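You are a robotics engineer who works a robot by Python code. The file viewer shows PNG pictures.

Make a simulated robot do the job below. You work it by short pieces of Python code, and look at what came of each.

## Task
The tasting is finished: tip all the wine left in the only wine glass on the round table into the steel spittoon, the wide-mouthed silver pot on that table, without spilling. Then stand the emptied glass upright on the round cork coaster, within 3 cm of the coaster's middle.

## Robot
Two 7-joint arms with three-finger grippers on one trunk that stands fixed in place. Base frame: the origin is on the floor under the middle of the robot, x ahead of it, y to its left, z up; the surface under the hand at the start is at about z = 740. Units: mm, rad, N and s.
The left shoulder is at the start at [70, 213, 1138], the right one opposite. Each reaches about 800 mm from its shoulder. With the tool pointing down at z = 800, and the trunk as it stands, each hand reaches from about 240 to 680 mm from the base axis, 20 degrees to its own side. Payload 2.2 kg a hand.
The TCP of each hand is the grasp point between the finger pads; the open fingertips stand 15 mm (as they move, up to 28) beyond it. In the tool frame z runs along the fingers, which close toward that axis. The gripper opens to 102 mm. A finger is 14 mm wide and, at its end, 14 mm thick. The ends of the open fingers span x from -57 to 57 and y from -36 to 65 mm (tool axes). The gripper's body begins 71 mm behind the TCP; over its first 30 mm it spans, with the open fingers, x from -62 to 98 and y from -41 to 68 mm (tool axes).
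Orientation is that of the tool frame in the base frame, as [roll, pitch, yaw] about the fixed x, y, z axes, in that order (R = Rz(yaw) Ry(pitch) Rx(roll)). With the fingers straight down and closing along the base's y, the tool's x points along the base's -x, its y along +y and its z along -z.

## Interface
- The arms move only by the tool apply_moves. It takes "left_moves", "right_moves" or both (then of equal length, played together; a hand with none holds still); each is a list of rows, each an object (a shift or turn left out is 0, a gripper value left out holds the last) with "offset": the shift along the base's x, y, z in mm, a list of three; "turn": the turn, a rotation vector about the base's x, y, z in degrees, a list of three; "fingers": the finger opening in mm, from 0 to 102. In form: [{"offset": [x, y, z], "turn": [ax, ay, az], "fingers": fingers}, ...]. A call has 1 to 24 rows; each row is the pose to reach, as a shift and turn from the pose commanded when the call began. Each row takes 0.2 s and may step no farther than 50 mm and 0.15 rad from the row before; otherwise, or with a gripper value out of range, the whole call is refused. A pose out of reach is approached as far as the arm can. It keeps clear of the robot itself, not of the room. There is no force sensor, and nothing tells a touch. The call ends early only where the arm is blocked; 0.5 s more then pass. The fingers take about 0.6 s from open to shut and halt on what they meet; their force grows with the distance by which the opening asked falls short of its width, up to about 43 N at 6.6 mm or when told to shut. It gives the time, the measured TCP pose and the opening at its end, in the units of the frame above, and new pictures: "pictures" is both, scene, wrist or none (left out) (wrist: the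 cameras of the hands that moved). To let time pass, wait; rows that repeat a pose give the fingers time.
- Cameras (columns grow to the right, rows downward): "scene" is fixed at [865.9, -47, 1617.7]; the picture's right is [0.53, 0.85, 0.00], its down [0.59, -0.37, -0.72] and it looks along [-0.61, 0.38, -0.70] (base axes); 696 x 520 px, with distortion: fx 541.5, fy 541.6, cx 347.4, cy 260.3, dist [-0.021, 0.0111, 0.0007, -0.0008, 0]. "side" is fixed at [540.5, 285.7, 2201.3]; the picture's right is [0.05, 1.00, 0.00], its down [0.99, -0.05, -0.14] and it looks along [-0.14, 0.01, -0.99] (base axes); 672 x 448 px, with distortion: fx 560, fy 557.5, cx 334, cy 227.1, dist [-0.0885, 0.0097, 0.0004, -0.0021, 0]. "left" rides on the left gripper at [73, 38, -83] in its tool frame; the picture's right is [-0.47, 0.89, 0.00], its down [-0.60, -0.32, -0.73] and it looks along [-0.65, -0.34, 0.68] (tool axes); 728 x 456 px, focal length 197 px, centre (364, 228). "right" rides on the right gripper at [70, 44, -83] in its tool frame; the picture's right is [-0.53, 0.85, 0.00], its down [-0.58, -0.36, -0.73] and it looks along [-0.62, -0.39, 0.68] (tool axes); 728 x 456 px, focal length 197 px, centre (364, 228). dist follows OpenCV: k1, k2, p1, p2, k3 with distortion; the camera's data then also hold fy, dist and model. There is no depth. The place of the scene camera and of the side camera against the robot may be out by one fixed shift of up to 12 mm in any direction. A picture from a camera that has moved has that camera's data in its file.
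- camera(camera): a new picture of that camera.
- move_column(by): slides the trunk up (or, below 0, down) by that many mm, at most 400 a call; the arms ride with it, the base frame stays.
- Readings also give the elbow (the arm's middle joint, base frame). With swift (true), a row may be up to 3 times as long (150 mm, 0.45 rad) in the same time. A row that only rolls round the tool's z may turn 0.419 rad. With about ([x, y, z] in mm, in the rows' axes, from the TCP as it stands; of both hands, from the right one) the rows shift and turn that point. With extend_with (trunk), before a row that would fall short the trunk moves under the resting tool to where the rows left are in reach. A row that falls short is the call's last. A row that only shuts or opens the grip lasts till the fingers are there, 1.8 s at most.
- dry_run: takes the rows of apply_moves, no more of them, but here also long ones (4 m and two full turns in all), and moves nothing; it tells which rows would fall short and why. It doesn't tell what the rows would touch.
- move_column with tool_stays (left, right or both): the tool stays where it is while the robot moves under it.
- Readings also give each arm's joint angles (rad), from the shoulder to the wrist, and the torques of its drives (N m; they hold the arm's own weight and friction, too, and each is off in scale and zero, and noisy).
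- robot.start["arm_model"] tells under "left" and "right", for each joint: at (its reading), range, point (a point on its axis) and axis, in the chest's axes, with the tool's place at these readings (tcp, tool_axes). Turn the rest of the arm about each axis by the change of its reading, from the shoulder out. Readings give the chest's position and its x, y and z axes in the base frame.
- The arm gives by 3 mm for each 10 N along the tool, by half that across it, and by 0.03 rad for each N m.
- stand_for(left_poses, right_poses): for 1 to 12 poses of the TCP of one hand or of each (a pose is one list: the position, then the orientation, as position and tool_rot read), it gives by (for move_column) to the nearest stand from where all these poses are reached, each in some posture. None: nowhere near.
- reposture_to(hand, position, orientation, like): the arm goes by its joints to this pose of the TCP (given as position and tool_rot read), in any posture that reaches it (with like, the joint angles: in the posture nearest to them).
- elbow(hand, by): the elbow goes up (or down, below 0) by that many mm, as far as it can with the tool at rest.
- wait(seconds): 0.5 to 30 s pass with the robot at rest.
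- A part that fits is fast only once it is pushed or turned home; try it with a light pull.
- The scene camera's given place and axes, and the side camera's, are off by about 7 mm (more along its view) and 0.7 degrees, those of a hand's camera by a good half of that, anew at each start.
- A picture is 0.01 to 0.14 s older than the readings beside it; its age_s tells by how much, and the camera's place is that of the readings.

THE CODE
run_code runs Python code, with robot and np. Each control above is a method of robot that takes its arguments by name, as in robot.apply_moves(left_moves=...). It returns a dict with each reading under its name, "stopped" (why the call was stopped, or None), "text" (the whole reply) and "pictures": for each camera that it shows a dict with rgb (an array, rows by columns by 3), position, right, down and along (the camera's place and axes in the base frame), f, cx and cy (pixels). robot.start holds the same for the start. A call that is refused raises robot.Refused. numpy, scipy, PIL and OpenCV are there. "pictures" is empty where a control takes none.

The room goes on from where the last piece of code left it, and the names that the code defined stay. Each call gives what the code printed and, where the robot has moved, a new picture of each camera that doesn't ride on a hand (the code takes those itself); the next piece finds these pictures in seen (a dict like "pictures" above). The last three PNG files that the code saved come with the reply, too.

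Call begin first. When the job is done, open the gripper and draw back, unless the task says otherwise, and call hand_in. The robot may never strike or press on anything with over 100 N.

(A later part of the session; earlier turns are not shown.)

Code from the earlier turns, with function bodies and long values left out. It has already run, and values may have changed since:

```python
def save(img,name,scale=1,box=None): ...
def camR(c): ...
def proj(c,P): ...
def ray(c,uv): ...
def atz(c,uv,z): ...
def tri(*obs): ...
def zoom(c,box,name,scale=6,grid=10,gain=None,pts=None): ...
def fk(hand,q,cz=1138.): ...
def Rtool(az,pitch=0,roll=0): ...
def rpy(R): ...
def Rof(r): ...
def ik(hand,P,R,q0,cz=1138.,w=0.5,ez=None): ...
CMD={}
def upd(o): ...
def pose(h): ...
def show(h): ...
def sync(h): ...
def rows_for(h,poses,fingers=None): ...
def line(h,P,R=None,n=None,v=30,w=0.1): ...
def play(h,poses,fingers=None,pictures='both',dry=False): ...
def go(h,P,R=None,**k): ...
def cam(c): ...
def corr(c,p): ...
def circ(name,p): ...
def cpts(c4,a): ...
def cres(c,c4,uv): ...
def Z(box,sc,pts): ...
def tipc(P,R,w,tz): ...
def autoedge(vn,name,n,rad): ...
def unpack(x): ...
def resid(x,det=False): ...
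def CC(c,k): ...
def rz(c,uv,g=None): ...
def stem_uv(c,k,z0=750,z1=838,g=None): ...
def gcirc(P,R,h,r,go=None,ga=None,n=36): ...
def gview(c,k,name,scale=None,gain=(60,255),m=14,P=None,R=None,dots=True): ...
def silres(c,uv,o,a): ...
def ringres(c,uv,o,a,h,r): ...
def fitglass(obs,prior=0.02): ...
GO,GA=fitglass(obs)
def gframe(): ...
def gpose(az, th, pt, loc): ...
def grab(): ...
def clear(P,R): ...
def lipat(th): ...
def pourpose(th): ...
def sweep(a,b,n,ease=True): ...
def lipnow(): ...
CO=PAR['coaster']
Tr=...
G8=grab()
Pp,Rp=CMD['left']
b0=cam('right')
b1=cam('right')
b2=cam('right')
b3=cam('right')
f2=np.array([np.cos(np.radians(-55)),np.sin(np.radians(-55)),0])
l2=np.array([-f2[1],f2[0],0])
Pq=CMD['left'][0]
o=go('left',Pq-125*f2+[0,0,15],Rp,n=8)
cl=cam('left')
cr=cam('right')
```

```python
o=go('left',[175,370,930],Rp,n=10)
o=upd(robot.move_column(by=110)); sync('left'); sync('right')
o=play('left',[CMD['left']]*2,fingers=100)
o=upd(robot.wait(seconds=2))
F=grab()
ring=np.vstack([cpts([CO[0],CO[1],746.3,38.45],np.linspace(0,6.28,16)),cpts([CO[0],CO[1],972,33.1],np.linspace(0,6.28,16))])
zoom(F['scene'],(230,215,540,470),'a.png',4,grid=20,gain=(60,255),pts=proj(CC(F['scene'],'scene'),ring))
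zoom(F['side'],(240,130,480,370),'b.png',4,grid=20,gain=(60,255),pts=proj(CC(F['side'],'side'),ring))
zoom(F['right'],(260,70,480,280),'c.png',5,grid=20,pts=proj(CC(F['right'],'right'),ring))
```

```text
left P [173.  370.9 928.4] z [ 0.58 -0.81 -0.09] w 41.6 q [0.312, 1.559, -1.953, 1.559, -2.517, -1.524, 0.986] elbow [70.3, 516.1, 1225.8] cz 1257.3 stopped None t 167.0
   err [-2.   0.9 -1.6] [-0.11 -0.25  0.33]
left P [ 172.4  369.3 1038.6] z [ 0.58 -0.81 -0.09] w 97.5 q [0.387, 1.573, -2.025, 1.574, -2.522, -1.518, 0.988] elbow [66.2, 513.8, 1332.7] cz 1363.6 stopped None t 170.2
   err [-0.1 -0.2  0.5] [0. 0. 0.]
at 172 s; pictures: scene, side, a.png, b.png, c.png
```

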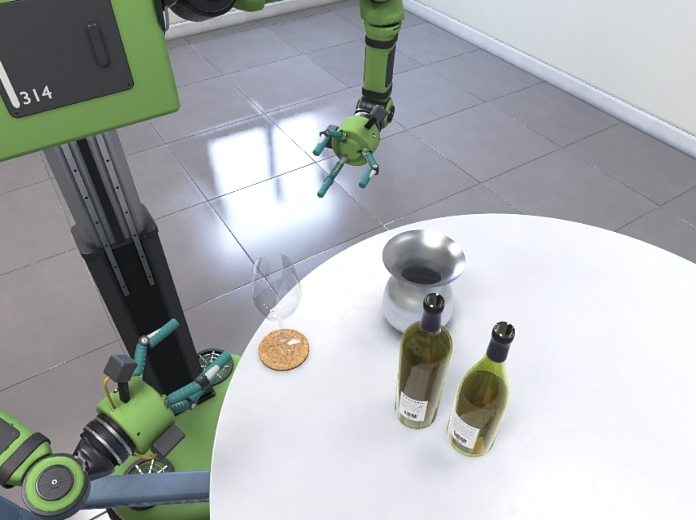

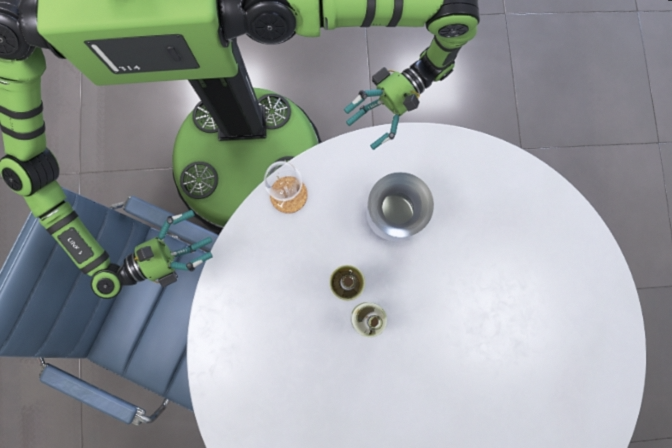

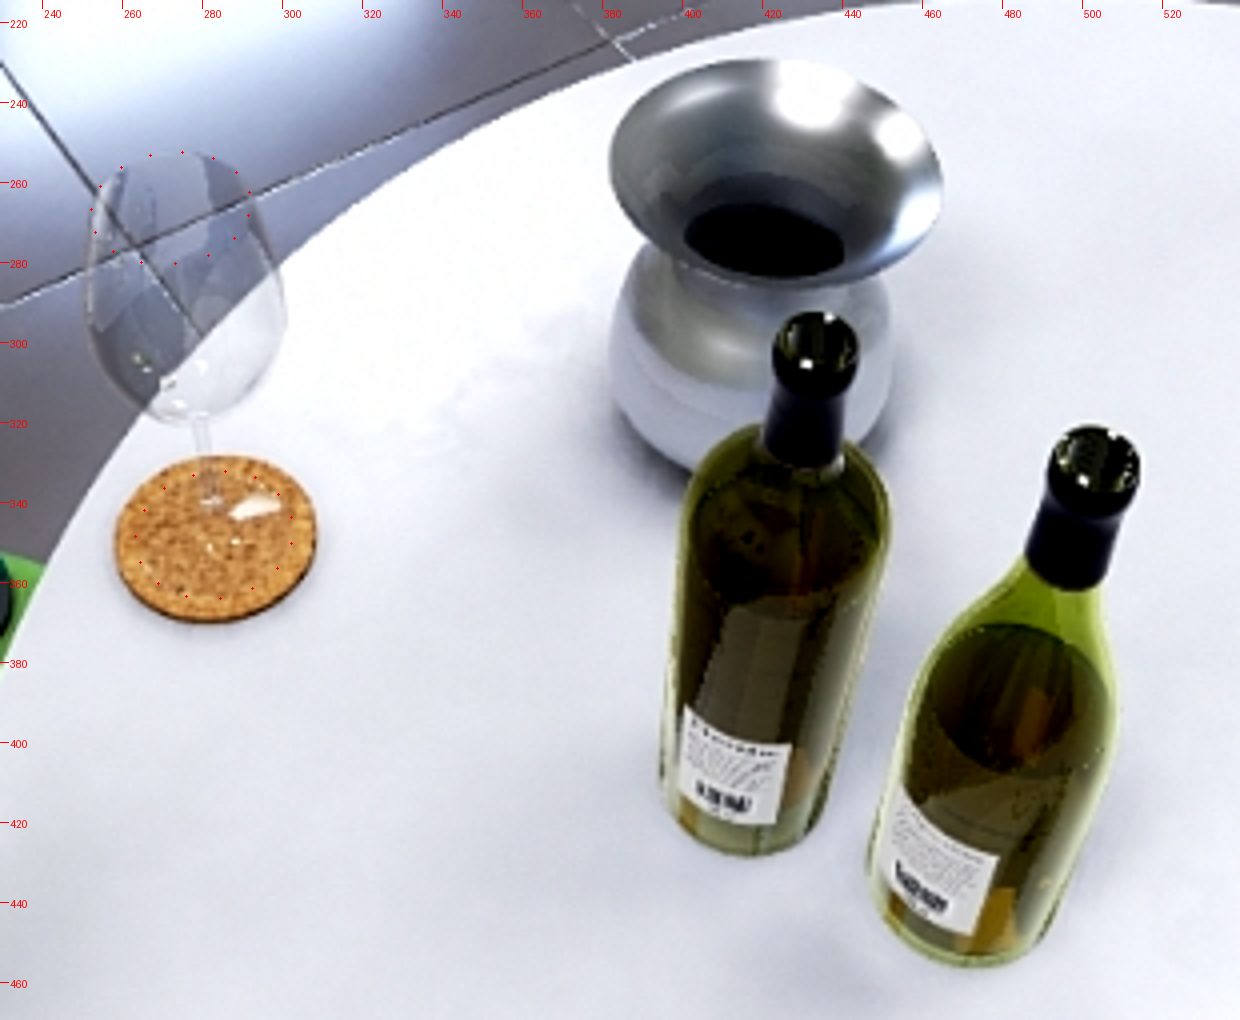

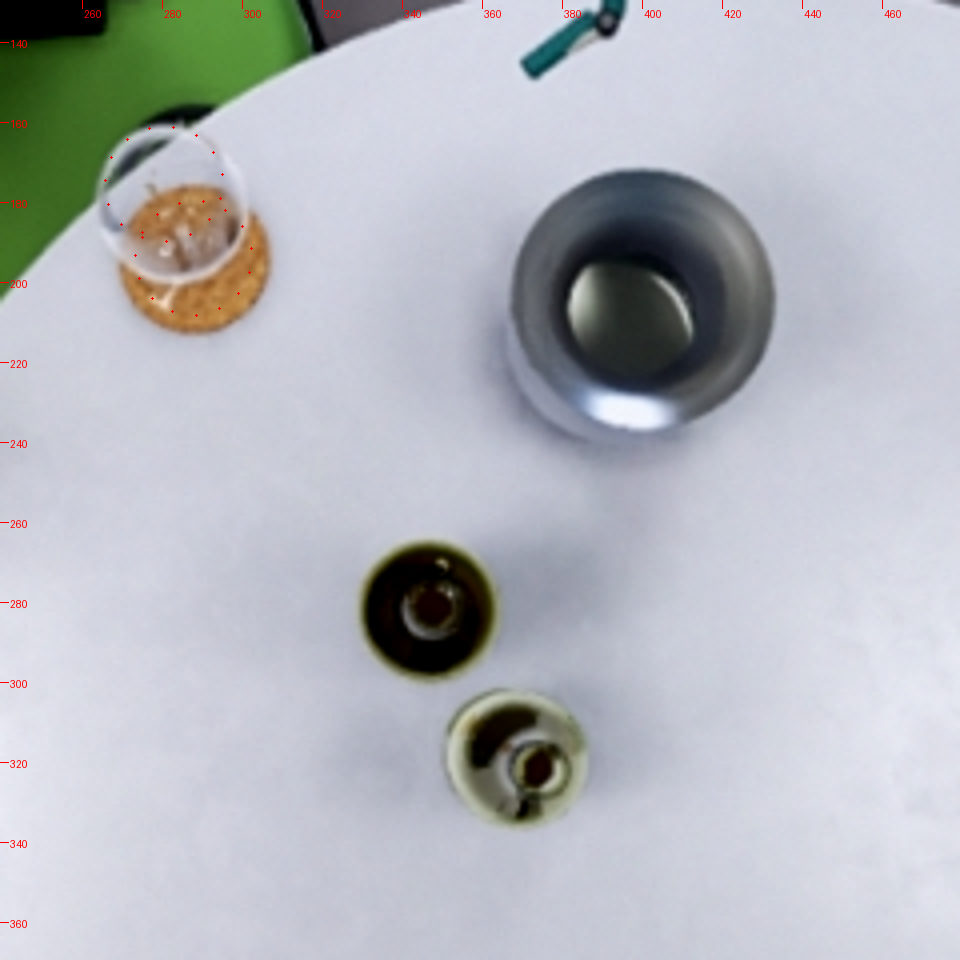

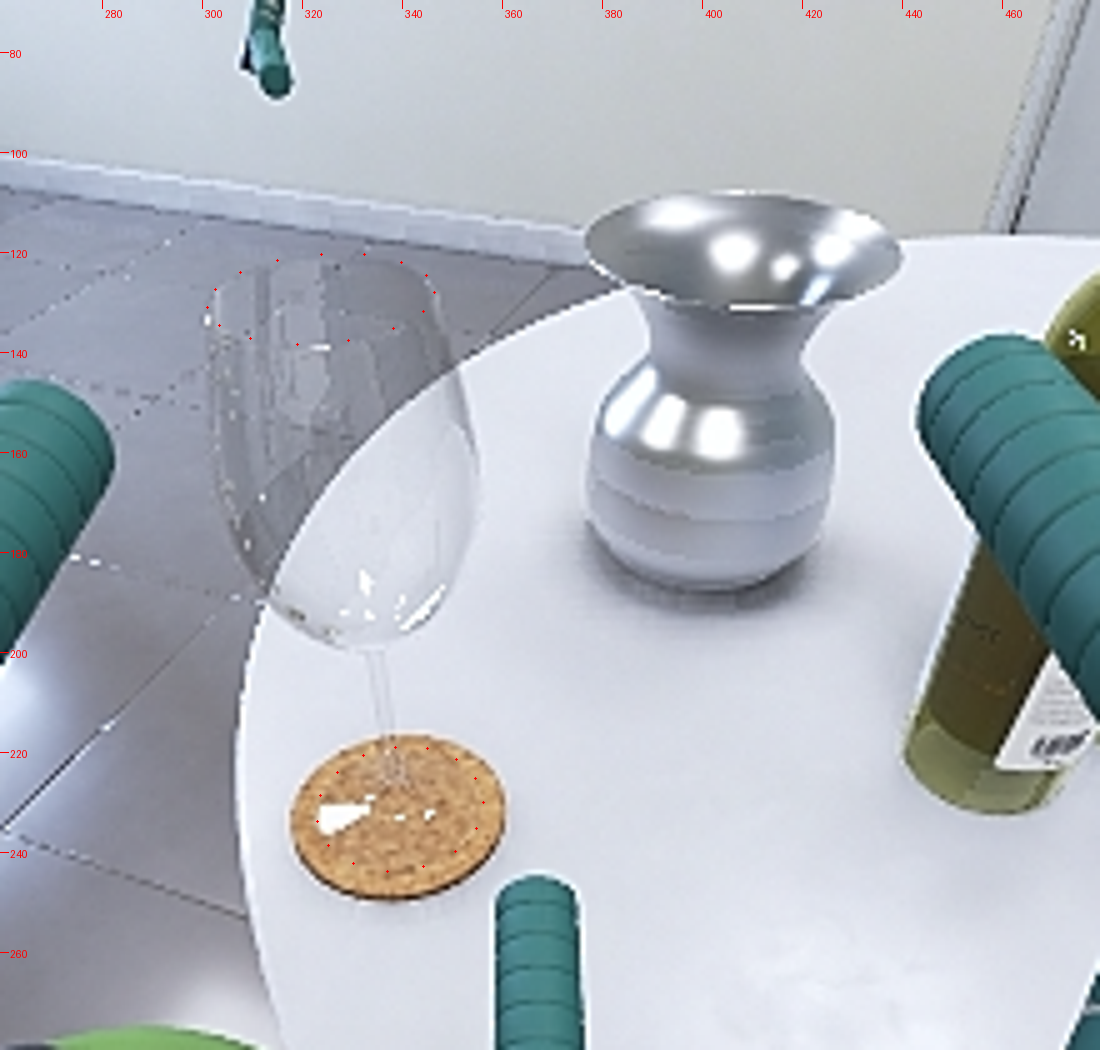

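Request:
hand_in()

```text
Handed in.
```

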